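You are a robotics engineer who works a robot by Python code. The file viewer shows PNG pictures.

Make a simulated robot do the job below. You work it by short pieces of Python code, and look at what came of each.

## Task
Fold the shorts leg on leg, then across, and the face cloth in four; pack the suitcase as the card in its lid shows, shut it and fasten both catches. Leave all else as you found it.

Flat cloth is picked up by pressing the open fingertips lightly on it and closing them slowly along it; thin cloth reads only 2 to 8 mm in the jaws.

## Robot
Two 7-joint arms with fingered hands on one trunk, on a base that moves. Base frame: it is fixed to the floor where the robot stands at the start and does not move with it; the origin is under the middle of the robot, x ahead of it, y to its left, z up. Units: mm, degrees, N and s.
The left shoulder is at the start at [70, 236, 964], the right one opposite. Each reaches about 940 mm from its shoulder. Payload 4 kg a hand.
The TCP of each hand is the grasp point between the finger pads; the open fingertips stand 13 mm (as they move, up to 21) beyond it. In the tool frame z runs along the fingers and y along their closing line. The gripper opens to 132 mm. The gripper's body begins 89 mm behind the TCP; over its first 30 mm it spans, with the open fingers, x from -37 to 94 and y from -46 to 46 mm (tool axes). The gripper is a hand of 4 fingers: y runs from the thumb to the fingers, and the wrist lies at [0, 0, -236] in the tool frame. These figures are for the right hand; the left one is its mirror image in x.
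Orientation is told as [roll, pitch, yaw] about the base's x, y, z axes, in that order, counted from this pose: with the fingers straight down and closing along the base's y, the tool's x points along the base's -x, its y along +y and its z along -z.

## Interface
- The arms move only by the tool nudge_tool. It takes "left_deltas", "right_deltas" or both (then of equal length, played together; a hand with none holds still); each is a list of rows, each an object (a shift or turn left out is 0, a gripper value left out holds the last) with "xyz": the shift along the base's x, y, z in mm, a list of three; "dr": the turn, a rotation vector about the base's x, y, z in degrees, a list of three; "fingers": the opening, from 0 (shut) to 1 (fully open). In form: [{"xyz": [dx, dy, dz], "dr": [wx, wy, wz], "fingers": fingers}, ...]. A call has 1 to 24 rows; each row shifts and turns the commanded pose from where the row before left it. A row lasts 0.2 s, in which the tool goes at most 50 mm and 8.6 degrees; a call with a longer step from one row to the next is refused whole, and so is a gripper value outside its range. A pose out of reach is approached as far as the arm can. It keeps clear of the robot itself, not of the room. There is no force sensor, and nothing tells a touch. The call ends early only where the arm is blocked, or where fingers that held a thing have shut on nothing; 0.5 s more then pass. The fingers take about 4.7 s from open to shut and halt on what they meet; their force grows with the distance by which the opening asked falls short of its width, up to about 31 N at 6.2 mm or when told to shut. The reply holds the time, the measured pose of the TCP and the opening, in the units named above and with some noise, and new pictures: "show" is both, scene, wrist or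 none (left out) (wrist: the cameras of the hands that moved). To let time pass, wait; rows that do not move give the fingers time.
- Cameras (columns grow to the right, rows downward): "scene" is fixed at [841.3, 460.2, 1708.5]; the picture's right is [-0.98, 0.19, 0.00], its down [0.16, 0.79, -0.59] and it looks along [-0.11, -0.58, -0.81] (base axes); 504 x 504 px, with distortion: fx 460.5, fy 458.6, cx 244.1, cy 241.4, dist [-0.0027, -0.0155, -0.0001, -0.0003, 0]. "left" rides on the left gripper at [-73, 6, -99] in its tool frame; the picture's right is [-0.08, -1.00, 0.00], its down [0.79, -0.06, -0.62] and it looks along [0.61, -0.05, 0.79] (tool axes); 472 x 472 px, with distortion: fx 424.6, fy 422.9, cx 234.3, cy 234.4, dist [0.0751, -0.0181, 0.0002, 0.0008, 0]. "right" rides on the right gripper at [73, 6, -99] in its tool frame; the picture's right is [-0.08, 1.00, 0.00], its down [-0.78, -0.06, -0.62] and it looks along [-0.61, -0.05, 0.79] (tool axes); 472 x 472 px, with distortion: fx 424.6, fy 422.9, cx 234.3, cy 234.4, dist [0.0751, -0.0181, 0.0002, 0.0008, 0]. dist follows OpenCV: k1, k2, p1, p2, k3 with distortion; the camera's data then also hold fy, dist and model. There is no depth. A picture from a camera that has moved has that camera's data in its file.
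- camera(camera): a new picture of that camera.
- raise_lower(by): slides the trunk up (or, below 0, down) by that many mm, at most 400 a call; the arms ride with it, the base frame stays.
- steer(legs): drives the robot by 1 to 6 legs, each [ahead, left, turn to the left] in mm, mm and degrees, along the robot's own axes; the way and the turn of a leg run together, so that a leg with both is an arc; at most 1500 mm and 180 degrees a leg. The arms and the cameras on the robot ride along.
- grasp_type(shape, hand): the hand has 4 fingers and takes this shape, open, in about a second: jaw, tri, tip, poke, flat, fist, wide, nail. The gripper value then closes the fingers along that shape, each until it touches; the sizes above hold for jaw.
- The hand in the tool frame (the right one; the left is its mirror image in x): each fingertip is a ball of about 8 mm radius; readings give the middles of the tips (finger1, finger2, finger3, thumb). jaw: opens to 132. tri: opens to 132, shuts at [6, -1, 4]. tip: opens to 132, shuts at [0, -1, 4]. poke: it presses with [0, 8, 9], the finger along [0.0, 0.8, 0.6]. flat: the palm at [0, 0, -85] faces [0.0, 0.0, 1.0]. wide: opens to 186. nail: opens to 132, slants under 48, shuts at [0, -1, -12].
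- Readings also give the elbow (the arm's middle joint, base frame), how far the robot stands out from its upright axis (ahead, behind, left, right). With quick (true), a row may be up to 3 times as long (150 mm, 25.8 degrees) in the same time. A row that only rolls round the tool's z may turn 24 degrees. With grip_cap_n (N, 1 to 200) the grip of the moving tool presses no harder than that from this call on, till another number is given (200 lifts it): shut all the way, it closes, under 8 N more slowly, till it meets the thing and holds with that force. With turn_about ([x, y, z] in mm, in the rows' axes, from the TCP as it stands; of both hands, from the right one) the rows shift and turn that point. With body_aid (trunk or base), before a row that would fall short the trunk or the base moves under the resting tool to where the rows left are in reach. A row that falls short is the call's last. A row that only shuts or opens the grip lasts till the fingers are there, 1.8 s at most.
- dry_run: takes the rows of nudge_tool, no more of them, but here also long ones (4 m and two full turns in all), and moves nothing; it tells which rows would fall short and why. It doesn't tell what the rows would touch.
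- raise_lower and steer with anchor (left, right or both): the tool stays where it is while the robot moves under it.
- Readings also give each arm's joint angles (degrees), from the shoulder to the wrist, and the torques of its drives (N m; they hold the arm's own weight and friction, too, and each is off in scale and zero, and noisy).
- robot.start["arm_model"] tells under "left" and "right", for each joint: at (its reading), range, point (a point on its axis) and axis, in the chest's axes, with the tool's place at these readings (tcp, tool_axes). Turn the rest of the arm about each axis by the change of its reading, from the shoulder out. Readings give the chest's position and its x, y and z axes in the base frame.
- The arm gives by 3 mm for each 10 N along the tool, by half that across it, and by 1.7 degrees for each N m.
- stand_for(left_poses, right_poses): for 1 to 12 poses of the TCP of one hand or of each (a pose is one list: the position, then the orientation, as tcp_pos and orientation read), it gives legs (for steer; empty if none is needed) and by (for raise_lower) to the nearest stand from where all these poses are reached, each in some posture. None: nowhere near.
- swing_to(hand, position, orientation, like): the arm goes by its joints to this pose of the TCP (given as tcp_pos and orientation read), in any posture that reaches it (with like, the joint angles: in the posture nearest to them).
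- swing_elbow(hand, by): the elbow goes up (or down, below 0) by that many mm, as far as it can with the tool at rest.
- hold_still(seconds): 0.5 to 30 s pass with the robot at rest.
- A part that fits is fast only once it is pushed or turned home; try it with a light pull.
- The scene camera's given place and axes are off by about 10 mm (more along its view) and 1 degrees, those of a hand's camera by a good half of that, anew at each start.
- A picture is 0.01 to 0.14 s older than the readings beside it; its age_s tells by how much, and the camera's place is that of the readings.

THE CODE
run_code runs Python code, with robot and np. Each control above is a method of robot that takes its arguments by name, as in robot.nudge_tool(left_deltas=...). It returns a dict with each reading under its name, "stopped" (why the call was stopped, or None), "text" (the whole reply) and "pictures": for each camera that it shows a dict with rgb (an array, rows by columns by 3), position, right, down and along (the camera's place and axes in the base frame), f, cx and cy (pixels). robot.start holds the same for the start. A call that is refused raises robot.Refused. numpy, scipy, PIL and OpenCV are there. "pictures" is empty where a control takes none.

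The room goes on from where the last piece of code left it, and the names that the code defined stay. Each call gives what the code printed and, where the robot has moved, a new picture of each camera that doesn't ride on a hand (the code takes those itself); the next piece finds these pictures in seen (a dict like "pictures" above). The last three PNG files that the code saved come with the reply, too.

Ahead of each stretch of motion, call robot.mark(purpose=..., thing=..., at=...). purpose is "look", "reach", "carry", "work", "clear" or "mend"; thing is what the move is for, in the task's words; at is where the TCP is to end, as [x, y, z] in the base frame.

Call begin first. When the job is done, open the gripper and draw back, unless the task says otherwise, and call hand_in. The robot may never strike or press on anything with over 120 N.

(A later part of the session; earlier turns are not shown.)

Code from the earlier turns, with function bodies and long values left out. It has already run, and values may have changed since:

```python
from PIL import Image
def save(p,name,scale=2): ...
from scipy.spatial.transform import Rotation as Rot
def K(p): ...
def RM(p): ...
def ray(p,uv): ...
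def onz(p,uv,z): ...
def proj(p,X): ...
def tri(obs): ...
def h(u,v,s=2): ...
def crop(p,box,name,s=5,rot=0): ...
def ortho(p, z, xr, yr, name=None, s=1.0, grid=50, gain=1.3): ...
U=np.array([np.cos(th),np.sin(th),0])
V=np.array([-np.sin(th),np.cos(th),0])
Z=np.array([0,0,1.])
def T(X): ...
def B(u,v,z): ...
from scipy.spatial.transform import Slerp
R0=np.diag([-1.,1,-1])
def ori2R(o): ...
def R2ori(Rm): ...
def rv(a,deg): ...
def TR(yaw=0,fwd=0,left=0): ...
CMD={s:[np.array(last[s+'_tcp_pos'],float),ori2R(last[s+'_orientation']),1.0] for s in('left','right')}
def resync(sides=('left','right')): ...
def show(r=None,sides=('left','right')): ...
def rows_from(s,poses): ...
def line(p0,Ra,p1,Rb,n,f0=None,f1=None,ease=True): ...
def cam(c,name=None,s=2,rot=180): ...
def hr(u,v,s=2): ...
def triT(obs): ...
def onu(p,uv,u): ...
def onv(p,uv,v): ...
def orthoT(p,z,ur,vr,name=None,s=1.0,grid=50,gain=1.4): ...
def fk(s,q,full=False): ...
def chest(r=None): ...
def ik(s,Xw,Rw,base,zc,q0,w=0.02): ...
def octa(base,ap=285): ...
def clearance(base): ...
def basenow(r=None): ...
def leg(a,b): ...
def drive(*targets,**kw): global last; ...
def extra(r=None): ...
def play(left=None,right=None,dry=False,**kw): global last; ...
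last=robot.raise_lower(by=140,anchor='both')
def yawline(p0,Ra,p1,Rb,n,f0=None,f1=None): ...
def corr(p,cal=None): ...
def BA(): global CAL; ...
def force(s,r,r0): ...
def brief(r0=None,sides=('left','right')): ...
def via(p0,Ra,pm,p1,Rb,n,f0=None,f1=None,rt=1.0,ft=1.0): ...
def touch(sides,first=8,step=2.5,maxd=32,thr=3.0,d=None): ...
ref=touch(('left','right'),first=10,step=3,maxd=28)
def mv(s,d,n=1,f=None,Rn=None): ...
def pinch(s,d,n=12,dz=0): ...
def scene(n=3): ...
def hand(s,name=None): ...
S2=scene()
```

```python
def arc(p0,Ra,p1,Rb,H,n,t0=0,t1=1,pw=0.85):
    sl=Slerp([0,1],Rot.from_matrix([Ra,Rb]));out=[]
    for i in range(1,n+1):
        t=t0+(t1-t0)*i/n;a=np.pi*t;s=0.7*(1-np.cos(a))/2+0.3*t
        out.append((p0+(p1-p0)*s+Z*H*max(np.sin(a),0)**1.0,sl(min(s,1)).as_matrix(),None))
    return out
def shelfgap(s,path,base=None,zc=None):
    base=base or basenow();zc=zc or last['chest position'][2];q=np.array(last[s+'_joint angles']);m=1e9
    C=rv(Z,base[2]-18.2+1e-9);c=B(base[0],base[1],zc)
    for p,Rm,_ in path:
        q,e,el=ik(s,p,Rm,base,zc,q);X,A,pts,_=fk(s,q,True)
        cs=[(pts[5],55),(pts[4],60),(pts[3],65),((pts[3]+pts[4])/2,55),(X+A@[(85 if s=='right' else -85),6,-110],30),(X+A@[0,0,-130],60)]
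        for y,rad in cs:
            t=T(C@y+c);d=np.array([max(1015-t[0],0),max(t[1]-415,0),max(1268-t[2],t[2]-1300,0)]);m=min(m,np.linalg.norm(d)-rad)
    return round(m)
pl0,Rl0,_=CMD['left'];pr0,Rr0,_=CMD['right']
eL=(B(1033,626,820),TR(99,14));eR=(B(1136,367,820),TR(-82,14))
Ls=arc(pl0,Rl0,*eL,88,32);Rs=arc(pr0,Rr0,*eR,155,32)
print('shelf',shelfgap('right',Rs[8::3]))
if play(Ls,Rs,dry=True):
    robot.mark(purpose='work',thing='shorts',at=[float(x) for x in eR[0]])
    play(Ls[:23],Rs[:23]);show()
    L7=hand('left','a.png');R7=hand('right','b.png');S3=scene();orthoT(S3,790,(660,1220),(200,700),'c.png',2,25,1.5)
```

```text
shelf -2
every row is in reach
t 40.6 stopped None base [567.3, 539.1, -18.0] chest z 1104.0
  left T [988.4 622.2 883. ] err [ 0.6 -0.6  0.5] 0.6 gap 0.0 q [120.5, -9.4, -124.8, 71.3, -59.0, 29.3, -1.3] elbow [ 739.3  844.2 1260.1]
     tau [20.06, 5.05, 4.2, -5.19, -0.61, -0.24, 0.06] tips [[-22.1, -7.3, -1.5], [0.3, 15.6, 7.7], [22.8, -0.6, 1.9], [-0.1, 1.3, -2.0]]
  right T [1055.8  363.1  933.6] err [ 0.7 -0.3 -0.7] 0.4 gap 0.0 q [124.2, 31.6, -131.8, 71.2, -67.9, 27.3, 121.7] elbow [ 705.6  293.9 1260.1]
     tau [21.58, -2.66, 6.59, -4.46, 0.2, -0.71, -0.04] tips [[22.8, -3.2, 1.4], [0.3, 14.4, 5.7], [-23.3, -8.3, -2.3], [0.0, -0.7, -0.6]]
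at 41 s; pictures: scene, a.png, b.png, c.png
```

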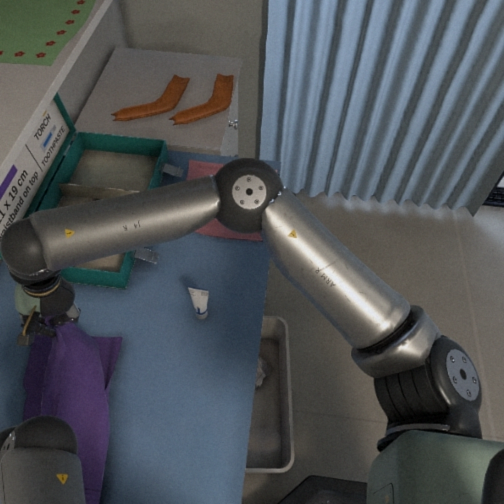

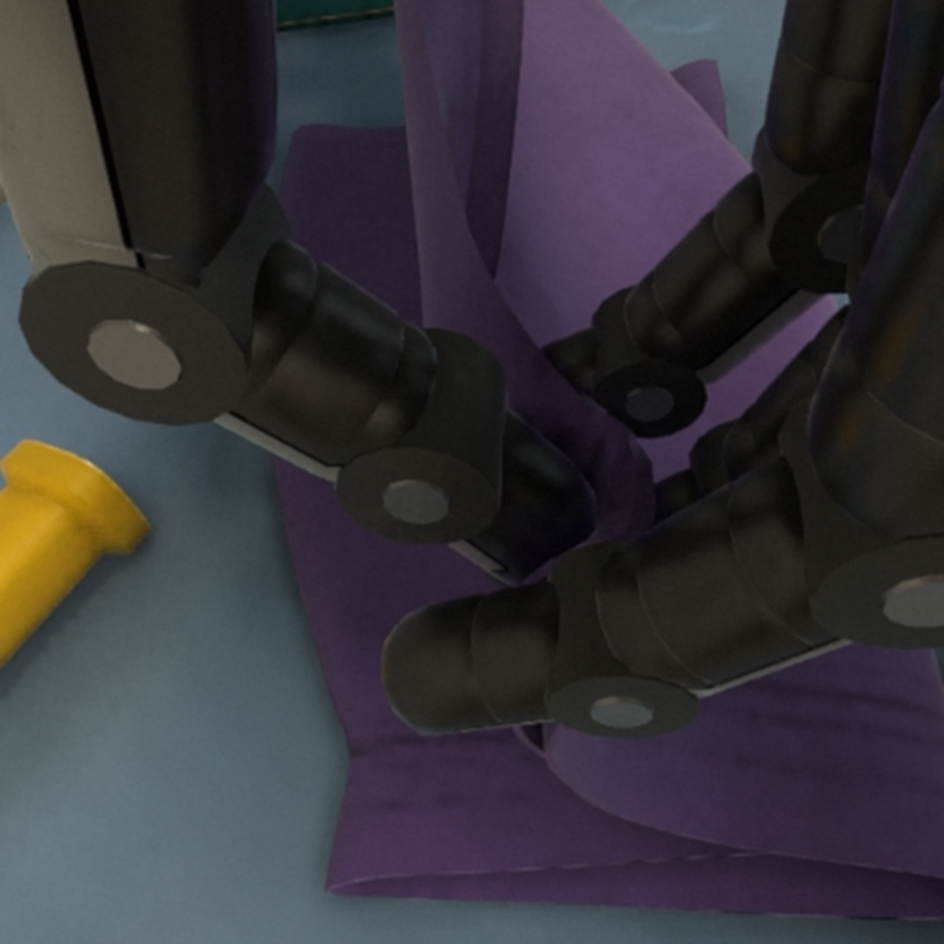

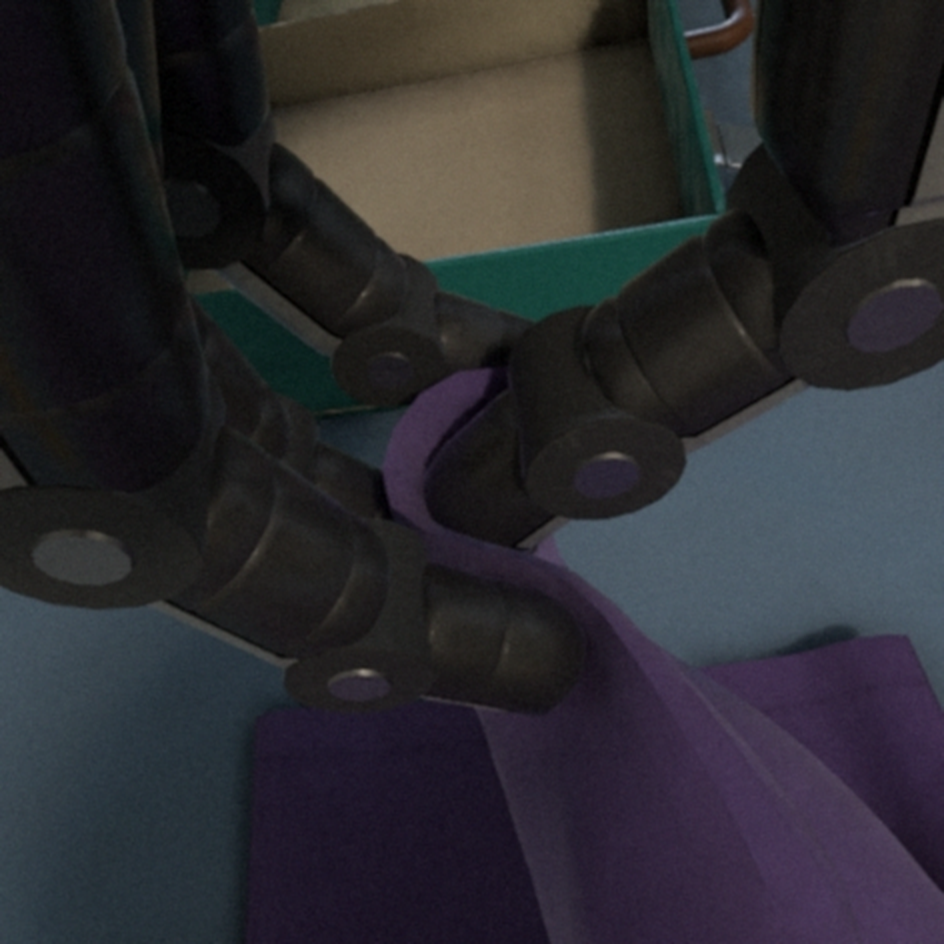

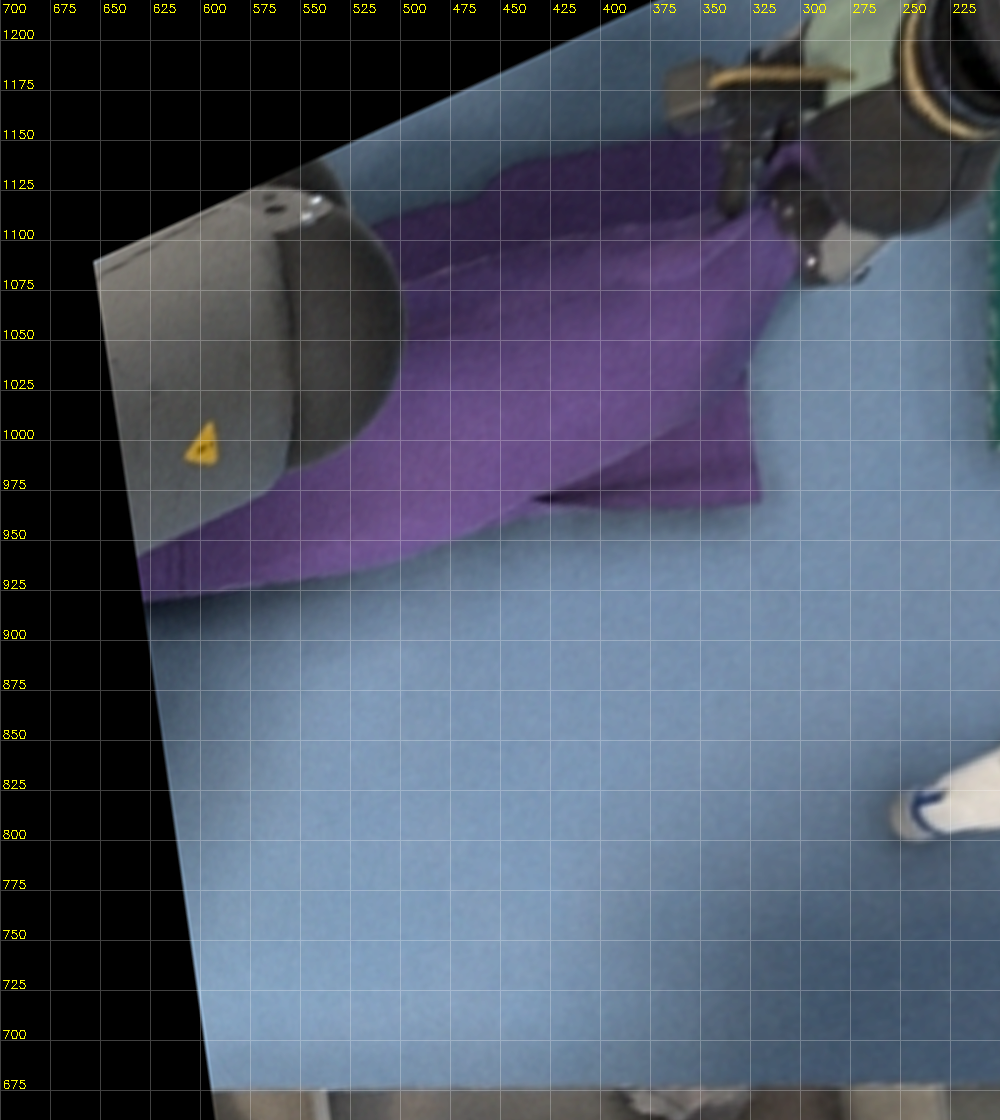

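```python
def cropg(p,box,name,s=5,rot=0,g=1.8):
    im=Image.fromarray(np.clip(p['rgb']*float(g),0,255).astype(np.uint8)).crop(box); im=im.resize((im.width*s,im.height*s),Image.BICUBIC)
    if rot: im=im.rotate(rot,expand=True)
    im.save(name)
S3=scene(8)
cropg(S3,(0,280,160,504),'a.png',5,0,2.0)
cropg(R7,(0,0,260,230),'b.png',4,180,2.2)
cropg(L7,(30,290,350,472),'c.png',4,180,1.6)
print([shelfgap('right',[x]) for x in Rs[14::2]])
for uv in [(600,0),(672,72),(750,165)]:
    print('L',[T(onz(corr(L7),hr(*uv),z)) for z in (800,830,860,890)])
for uv in [(560,565),(690,668),(940,870)]:
    print('R',[T(onz(corr(R7),hr(*uv),z)) for z in (800,830,860,890)])
```

```text
[85, 60, 36, 12, -2, 4, 26, 54, 84]
L [array([1019.,  261.,  800.]), array([1009.5,  334.7,  830. ]), array([999.9, 408.4, 860. ]), array([990.3, 482.2, 890. ])]
L [array([982.7, 336.7, 800. ]), array([979.4, 397.4, 830. ]), array([976. , 458.2, 860. ]), array([972.7, 518.9, 890. ])]
L [array([953.1, 408.5, 800. ]), array([954.9, 456.9, 830. ]), array([956.6, 505.3, 860. ]), array([958.4, 553.8, 890. ])]
R [array([1061.6,  292.3,  800. ]), array([1058. ,  310.8,  830. ]), array([1054.4,  329.3,  860. ]), array([1050.8,  347.8,  890. ])]
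R [array([1026.4,  329.2,  800. ]), array([1027.4,  342.8,  830. ]), array([1028.4,  356.5,  860. ]), array([1029.4,  370.2,  890. ])]
R [array([978.3, 380.5, 800. ]), array([985.6, 387.4, 830. ]), array([993. , 394.4, 860. ]), array([1000.3,  401.3,  890. ])]
at 41 s; pictures: a.png, b.png, c.png
```

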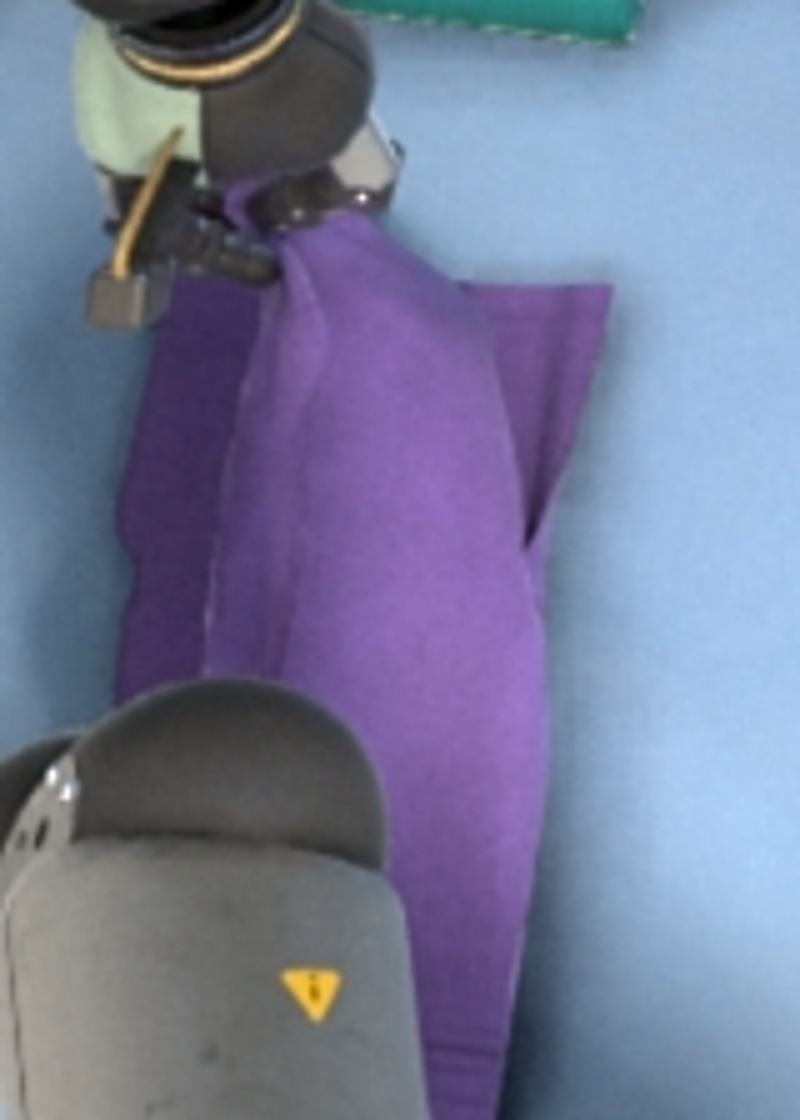

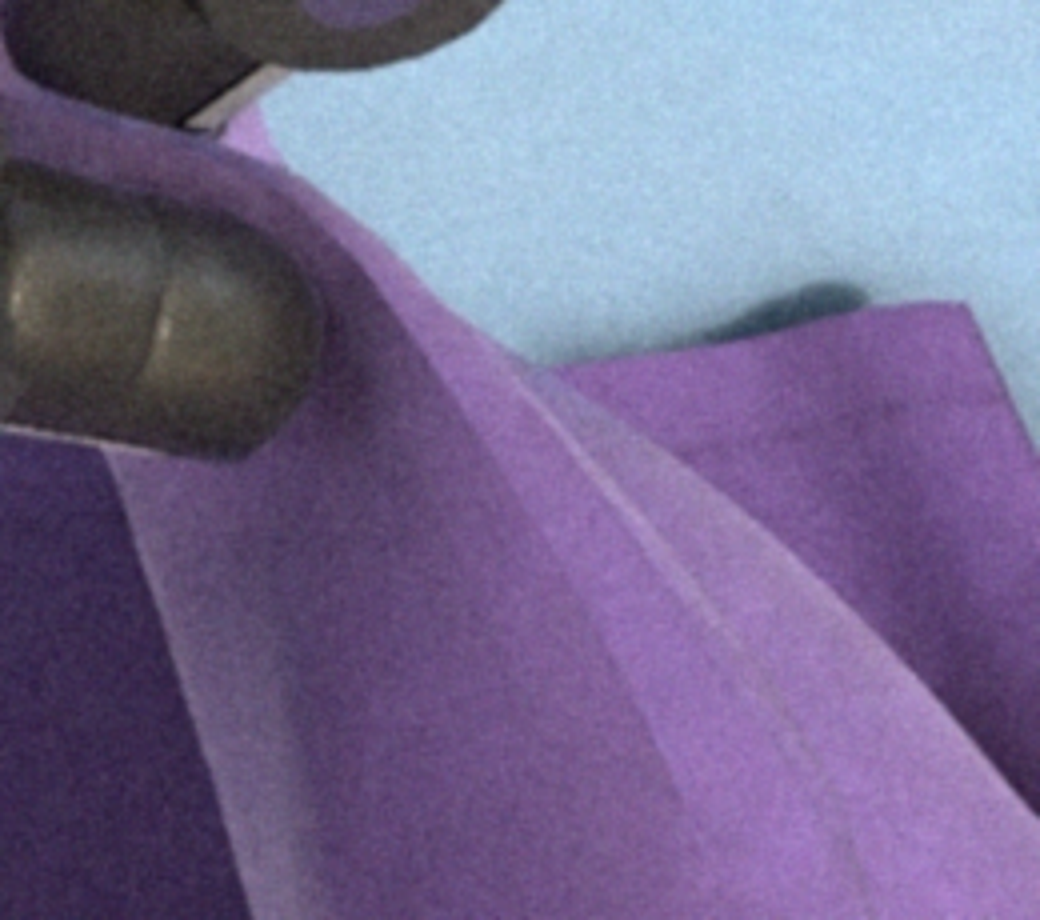

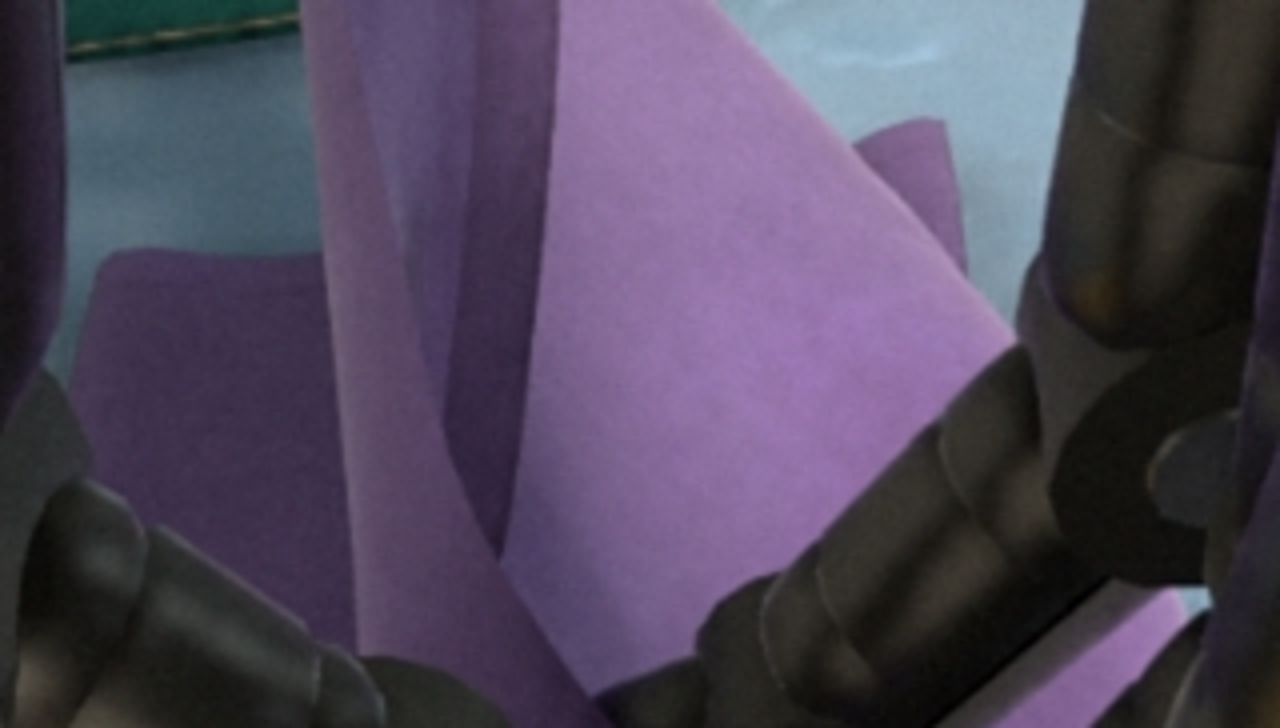

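```python
from scipy.interpolate import CubicSpline,PchipInterpolator
def spl(s,wps,n,f1=None,f0=None):
    "smooth path from the commanded pose through (u,v,z,yaw,fwd,left) waypoints; first entry gives the present attitude numbers"
    W=np.array([list(w)+[0]*(6-len(w)) for w in wps],float)
    d=np.r_[0,np.cumsum(np.sqrt((np.diff(W[:,:3],axis=0)**2).sum(1)+9*(np.diff(W[:,3:],axis=0)**2).sum(1))+1e-6)];d/=d[-1]
    cs=PchipInterpolator(d,W) if len(W)>2 else (lambda t:W[0]+(W[1]-W[0])*t)
    p0,Ra,fc=CMD[s];dp=p0-B(*W[0,:3]);dR=Rot.from_matrix(Ra@TR(*W[0,3:]).T).as_rotvec();out=[]
    f0=fc if f0 is None else f0
    for i in range(1,n+1):
        t0=i/n;t=0.55*t0+0.45*(3*t0*t0-2*t0**3);w=cs(t);k=max(0,1-t*2.0)
        out.append((B(*w[:3])+dp*k,Rot.from_rotvec(dR*k).as_matrix()@TR(*w[3:]),None if f1 is None else f0+(f1-f0)*t0))
    return out
def att(s):
    Rm=CMD[s][1];z=T(Rm[:,2]);fwd=np.degrees(np.arcsin(z[0]));lf=np.degrees(np.arctan2(z[1],-z[2]))
    Y=rv(V,fwd+1e-9)@rv(U,-lf+1e-9)@Rm@R0.T;yaw=np.degrees(np.arctan2(Y[1,0],Y[0,0]))+18.2
    if s=='left' and yaw<-20: yaw+=360
    return tuple(T(CMD[s][0]))+(yaw,fwd,lf)
def go(s,wps,n,f1=None,f0=None): return spl(s,[att(s)]+list(wps),n,f1,f0)
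print(att('left'),att('right'))
Rs=go('right',[(1010,361,964,-85,20),(960,359,988,-86,16),(912,357,998,-87,10)],13)
Ls=go('left',[(960,620,897,94,10),(932,617,907,93,8),(903,615,911,92,6)],13)
g=[shelfgap('right',[x]) for x in Rs];print(g,[round(np.linalg.norm(a[0]-b[0])) for a,b in zip(Ls,Rs)])
if min(g[1:])>0 and play(Ls,Rs,dry=True):
    robot.mark(purpose='mend',thing='shorts',at=[float(x) for x in Rs[-1][0]])
    play(Ls,Rs);brief()
    L8=hand('left','a.png');R8=hand('right','b.png');S4=scene(6);cropg(S4,(0,250,240,504),'c.png',4,0,2.0)
```

```text
(np.float64(987.7721443343997), np.float64(622.8149397418592), np.float64(882.50414878181), np.float64(95.98495647266859), np.float64(11.669489894758255), np.float64(-0.22982016772412664)) (np.float64(1055.099469443222), np.float64(363.39026504077367), np.float64(934.2958491571134), np.float64(-83.72286769423877), np.float64(11.665985645411554), np.float64(-0.13125093578466931))
[8, 22, 38, 54, 64, 67, 70, 74, 79, 83, 88, 91, 94] [273, 273, 273, 272, 272, 272, 272, 272, 272, 272, 272, 272, 272]
every row is in reach
l T [903.4 614.3 913. ] err [ 0.4 -0.7  2. ] gap 0.0 F  tipz [-1.5  7.7  1.9 -2. ] tipy [-7.3 15.6 -0.6  1.3]
r T [913.  357.5 997.6] err [ 1.   0.5 -0.4] gap 0.0 F  tipz [ 0.5  6.6 -2.3 -0.6] tipy [-2.4 14.1 -8.3 -0.7]
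at 45 s; pictures: scene, a.png, b.png, c.png
```

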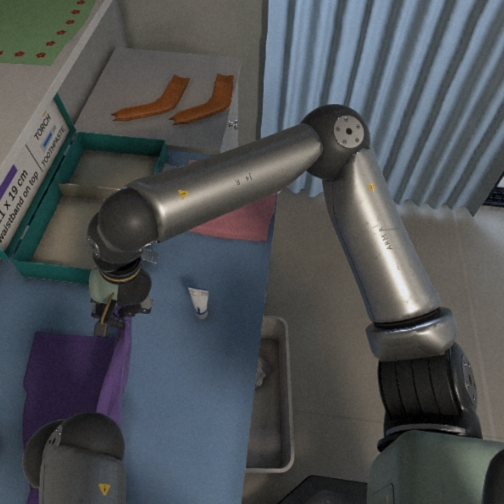

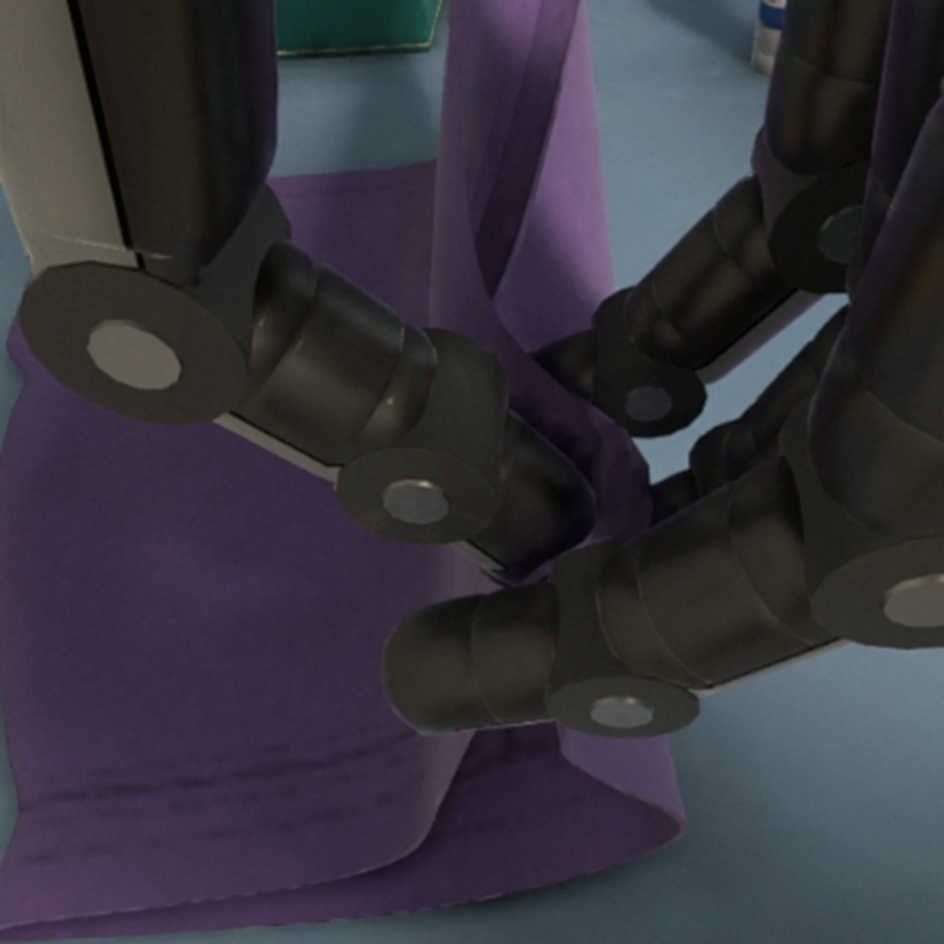

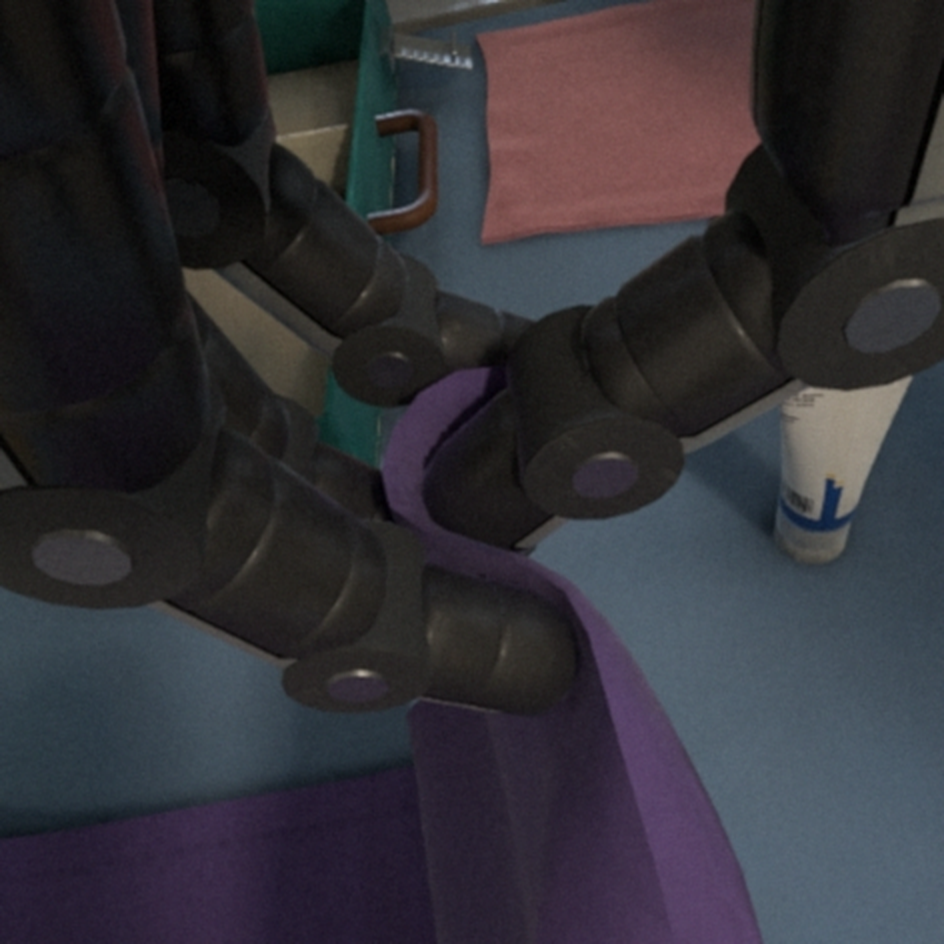

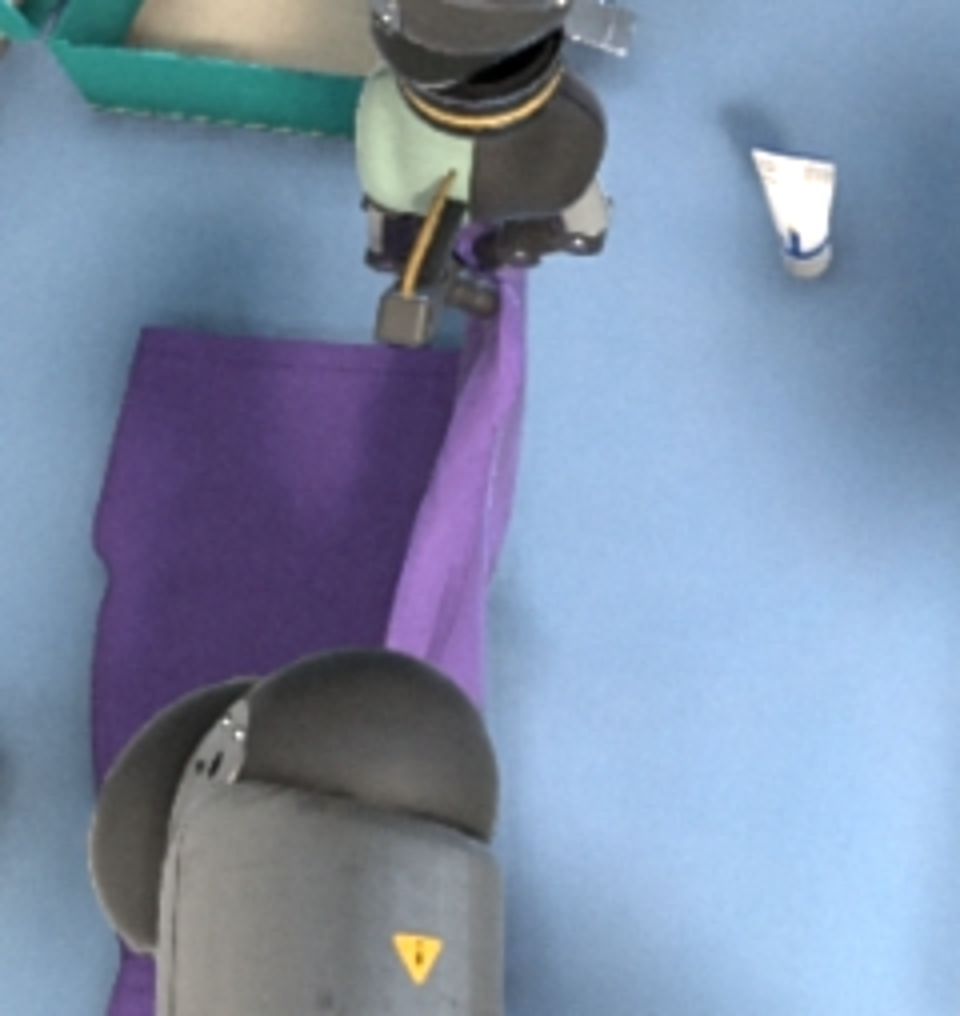

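```python
Rs=go('right',[(862,354,1003,-89,6)],6)
Ls=go('left',[(880,613,914,91,5)],6)
print([round(np.linalg.norm(a[0]-b[0])) for a,b in zip(Ls,Rs)])
if play(Ls,Rs,dry=True):
    play(Ls,Rs);brief()
    L8=hand('left','a.png');R8=hand('right');S4=scene(6);cropg(S4,(0,250,240,504),'c.png',4,0,2.0);orthoT(S4,790,(760,1220),(200,700),'b.png',2,25,1.8)
```

```text
[273, 273, 273, 274, 274, 274]
every row is in reach
l T [879.7 611.8 916.8] err [-0.3 -1.2  2.8] gap 0.0 F  tipz [-1.5  7.7  1.9 -2. ] tipy [-7.3 15.6 -0.6  1.3]
r T [ 862.8  353.9 1002.2] err [ 0.8 -0.1 -0.8] gap 0.0 F  tipz [ 1.8  6.6 -2.3 -1. ] tipy [-1.9 14.1 -8.3 -0.1]
at 46 s; pictures: scene, a.png, c.png, b.png
```

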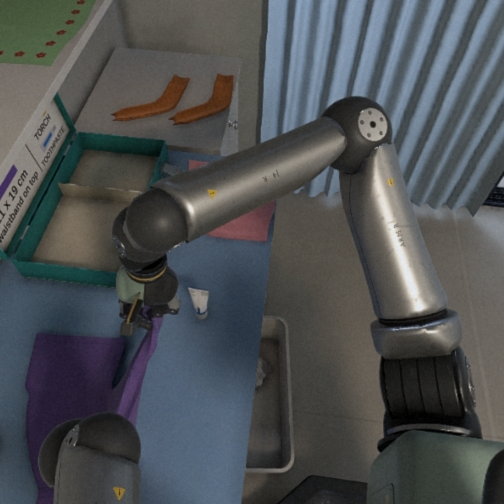

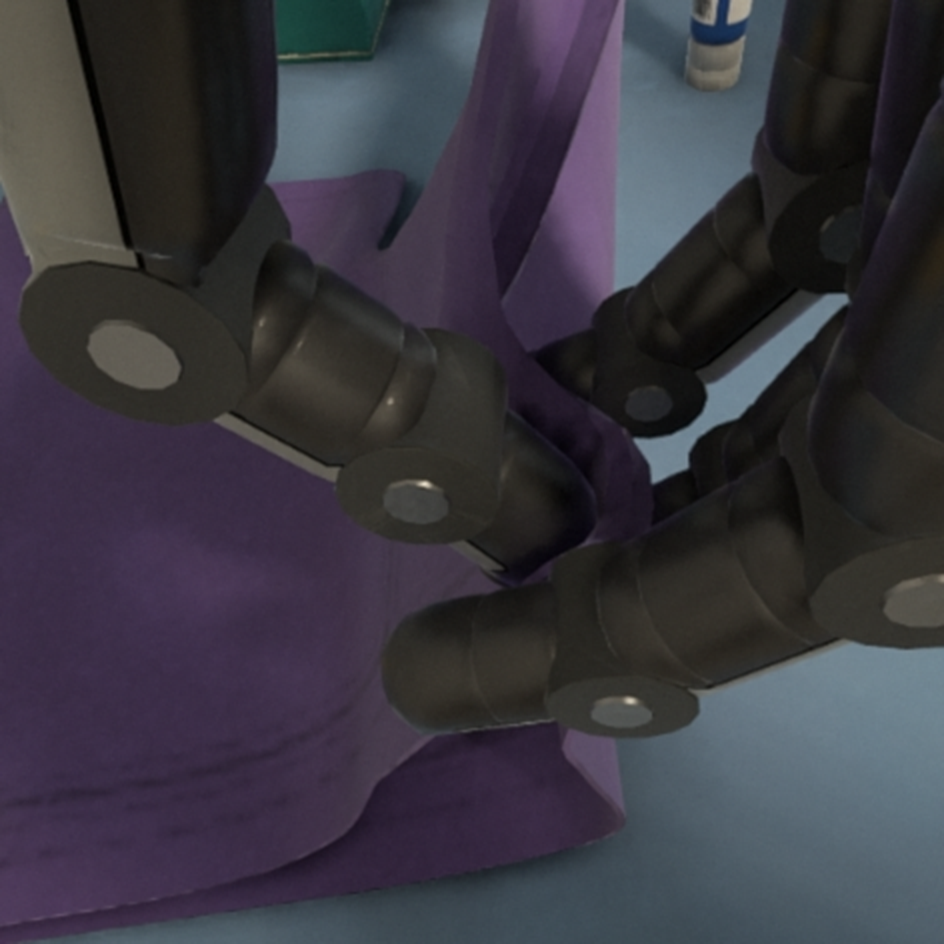

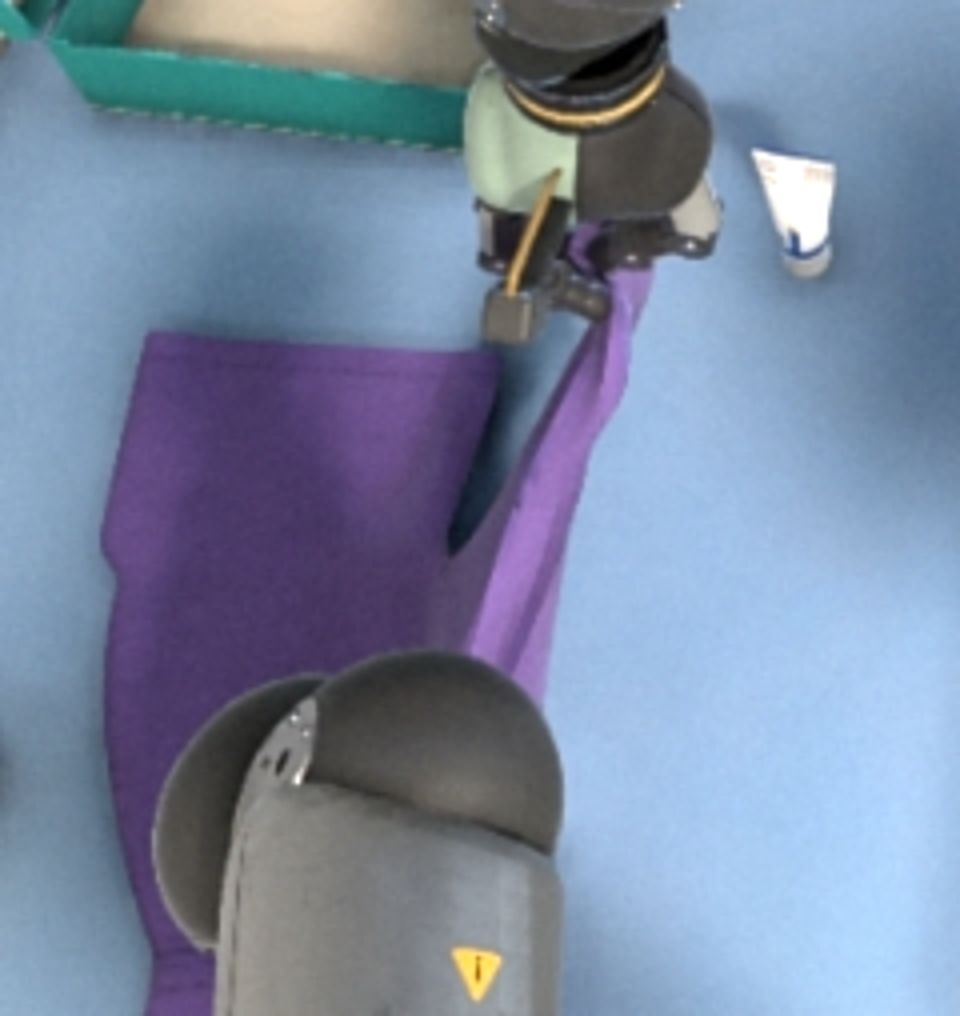

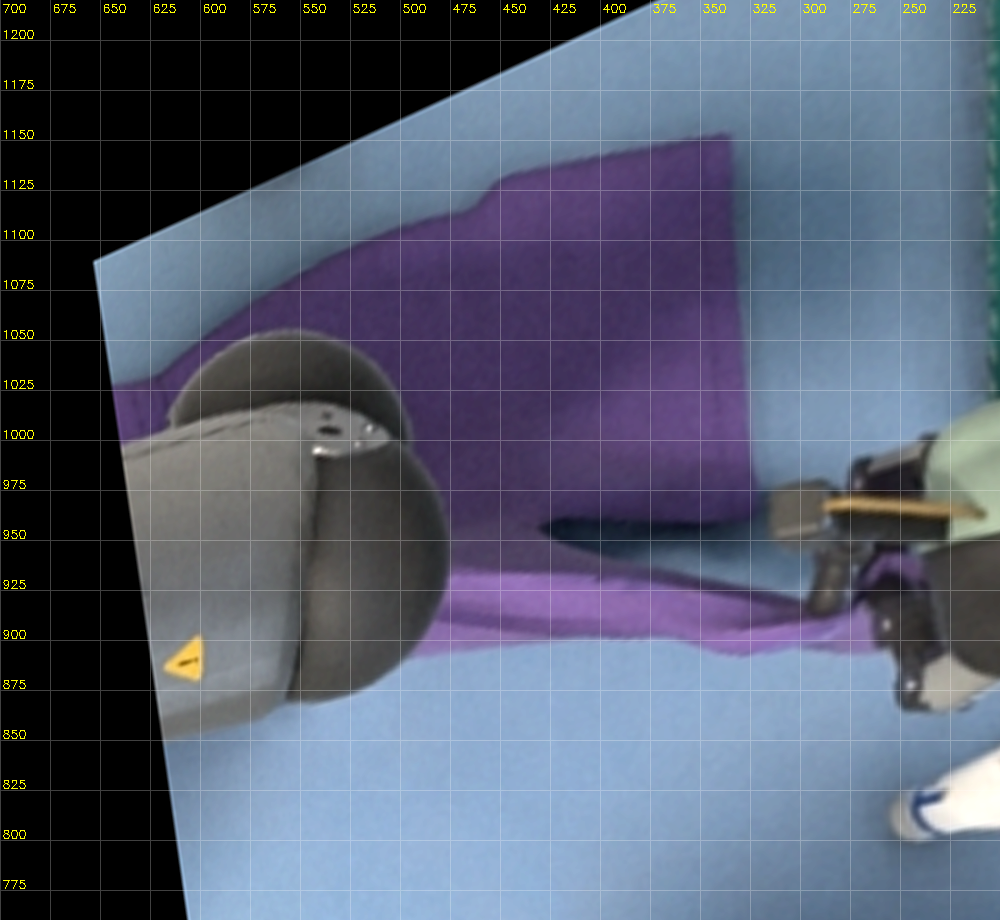

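```python
Rs=go('right',[(900,356,986,-87,9),(945,359,966,-85,13),(1000,363,949,-83,18),(1060,366,917,-82,20),(1108,369,868,-81,18),(1132,371,822,-81,15)],26)
Ls=go('left',[(896,615,909,93,6),(915,617,903,95,8),(942,620,893,97,10),(975,624,875,99,11),(1002,627,848,101,12),(1016,629,822,102,12)],26)
g=[shelfgap('right',[x]) for x in Rs[8::2]];print(g,[round(np.linalg.norm(a[0]-b[0])) for a,b in zip(Ls,Rs)])
if min(g)>5 and play(Ls,Rs,dry=True):
    robot.mark(purpose='work',thing='shorts',at=[float(x) for x in Rs[-1][0]])
    play(Ls[:17],Rs[:17]);brief()
    L8=hand('left','a.png');R8=hand('right','b.png');S4=scene(6);cropg(S4,(0,250,240,504),'c.png',4,0,2.0)
```

```text
[84, 77, 61, 46, 39, 43, 57, 75, 93] [274, 273, 272, 271, 270, 269, 268, 268, 268, 268, 269, 270, 271, 272, 273, 274, 275, 277, 278, 279, 280, 280, 281, 282, 282, 283]
every row is in reach
l T [985.4 624.3 868.3] err [ 0.6 -0.8  1.2] gap 0.0 F  tipz [-1.5  7.7  1.9 -2. ] tipy [-7.3 15.6 -0.6  2.1]
r T [1070.8  366.5  908. ] err [ 0.5 -0.1 -1. ] gap 0.0 F  tipz [-0.4  6.8 -2.3 -1. ] tipy [-4.4 15.2 -8.3 -0.1]
at 51 s; pictures: scene, a.png, b.png, c.png
```

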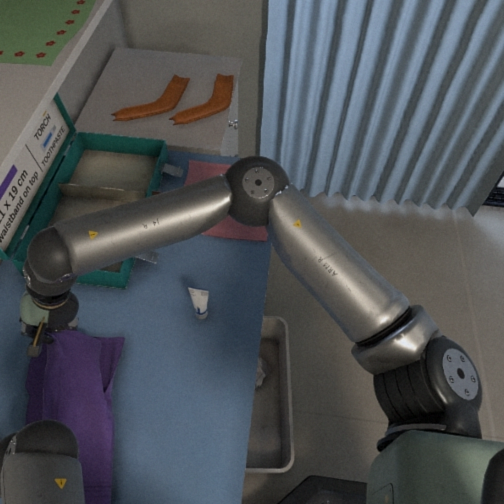

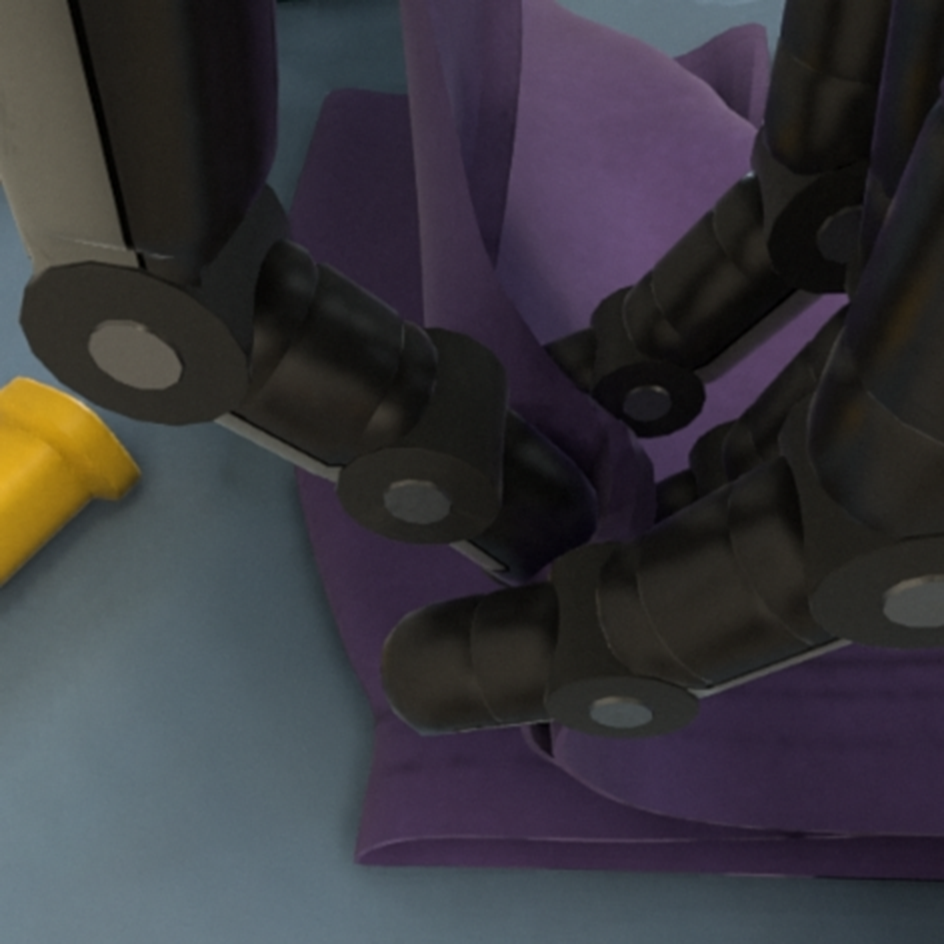

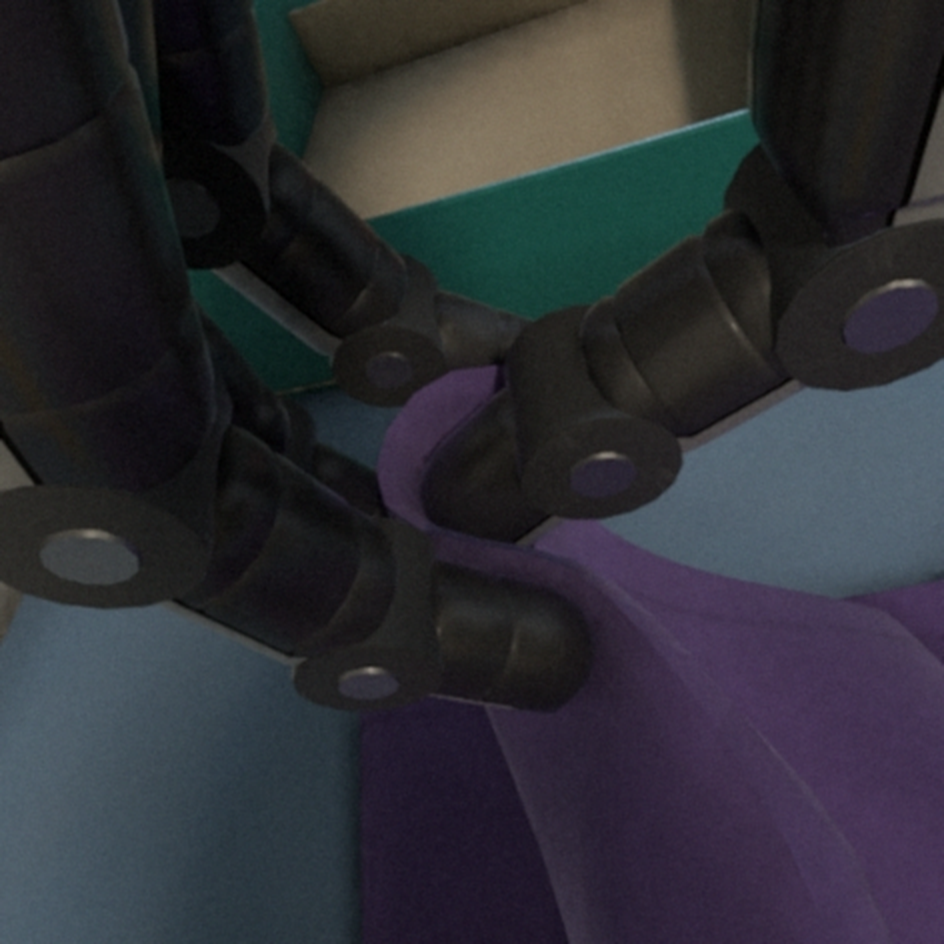

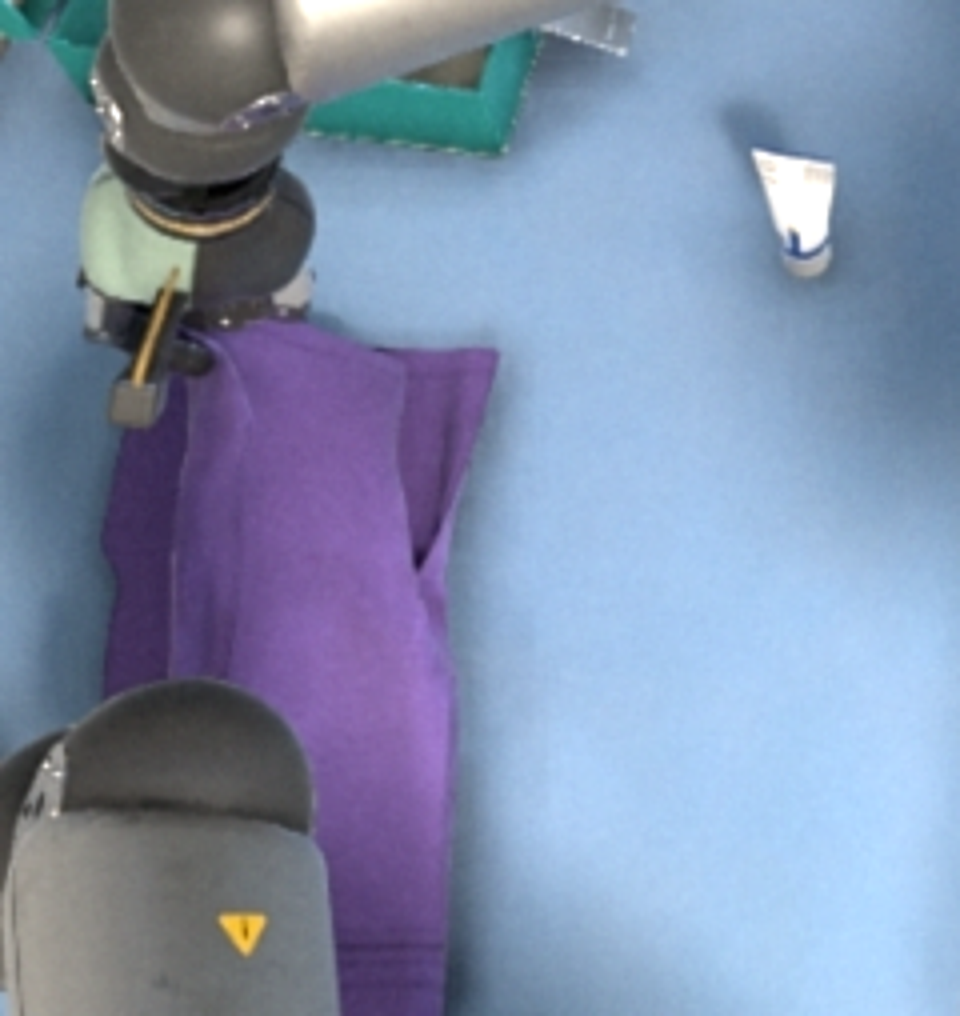

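```python
cL=corr(L8);cR=corr(R8)
for uv in [(355,862),(375,712),(300,470),(328,92),(940,878),(940,835),(760,25)]: print(uv,T(onz(cL,hr(*uv),791)))
for uv in [(363,715),(360,940),(880,605),(940,660),(940,580)]: print('R',uv,T(onz(cR,hr(*uv),793)),T(onz(cR,hr(*uv),810)))
orthoT(S4,795,(860,1220),(260,680),'b.png',2.5,25,1.9)
cropg(R8,(0,60,220,260),'a.png',5,180,2.4)
```

```text
(355, 862) [1024.1  655.1  791. ]
(375, 712) [1030.3  625.2  791. ]
(300, 470) [1075.9  559.   791. ]
(328, 92) [1151.5  335.7  791. ]
(940, 878) [922.1 636.9 791. ]
(940, 835) [921.5 629.8 791. ]
(760, 25) [964.5 309.4 791. ]
R (363, 715) [1151.   347.4  793. ] [1141.3  354.9  810. ]
R (360, 940) [1142.2  402.6  793. ] [1133.2  405.4  810. ]
R (880, 605) [1014.   329.2  793. ] [1015.6  338.2  810. ]
R (940, 660) [1004.9  344.3  793. ] [1007.3  352.   810. ]
R (940, 580) [1000.1  324.1  793. ] [1002.9  333.5  810. ]
at 51 s; pictures: b.png, a.png
```

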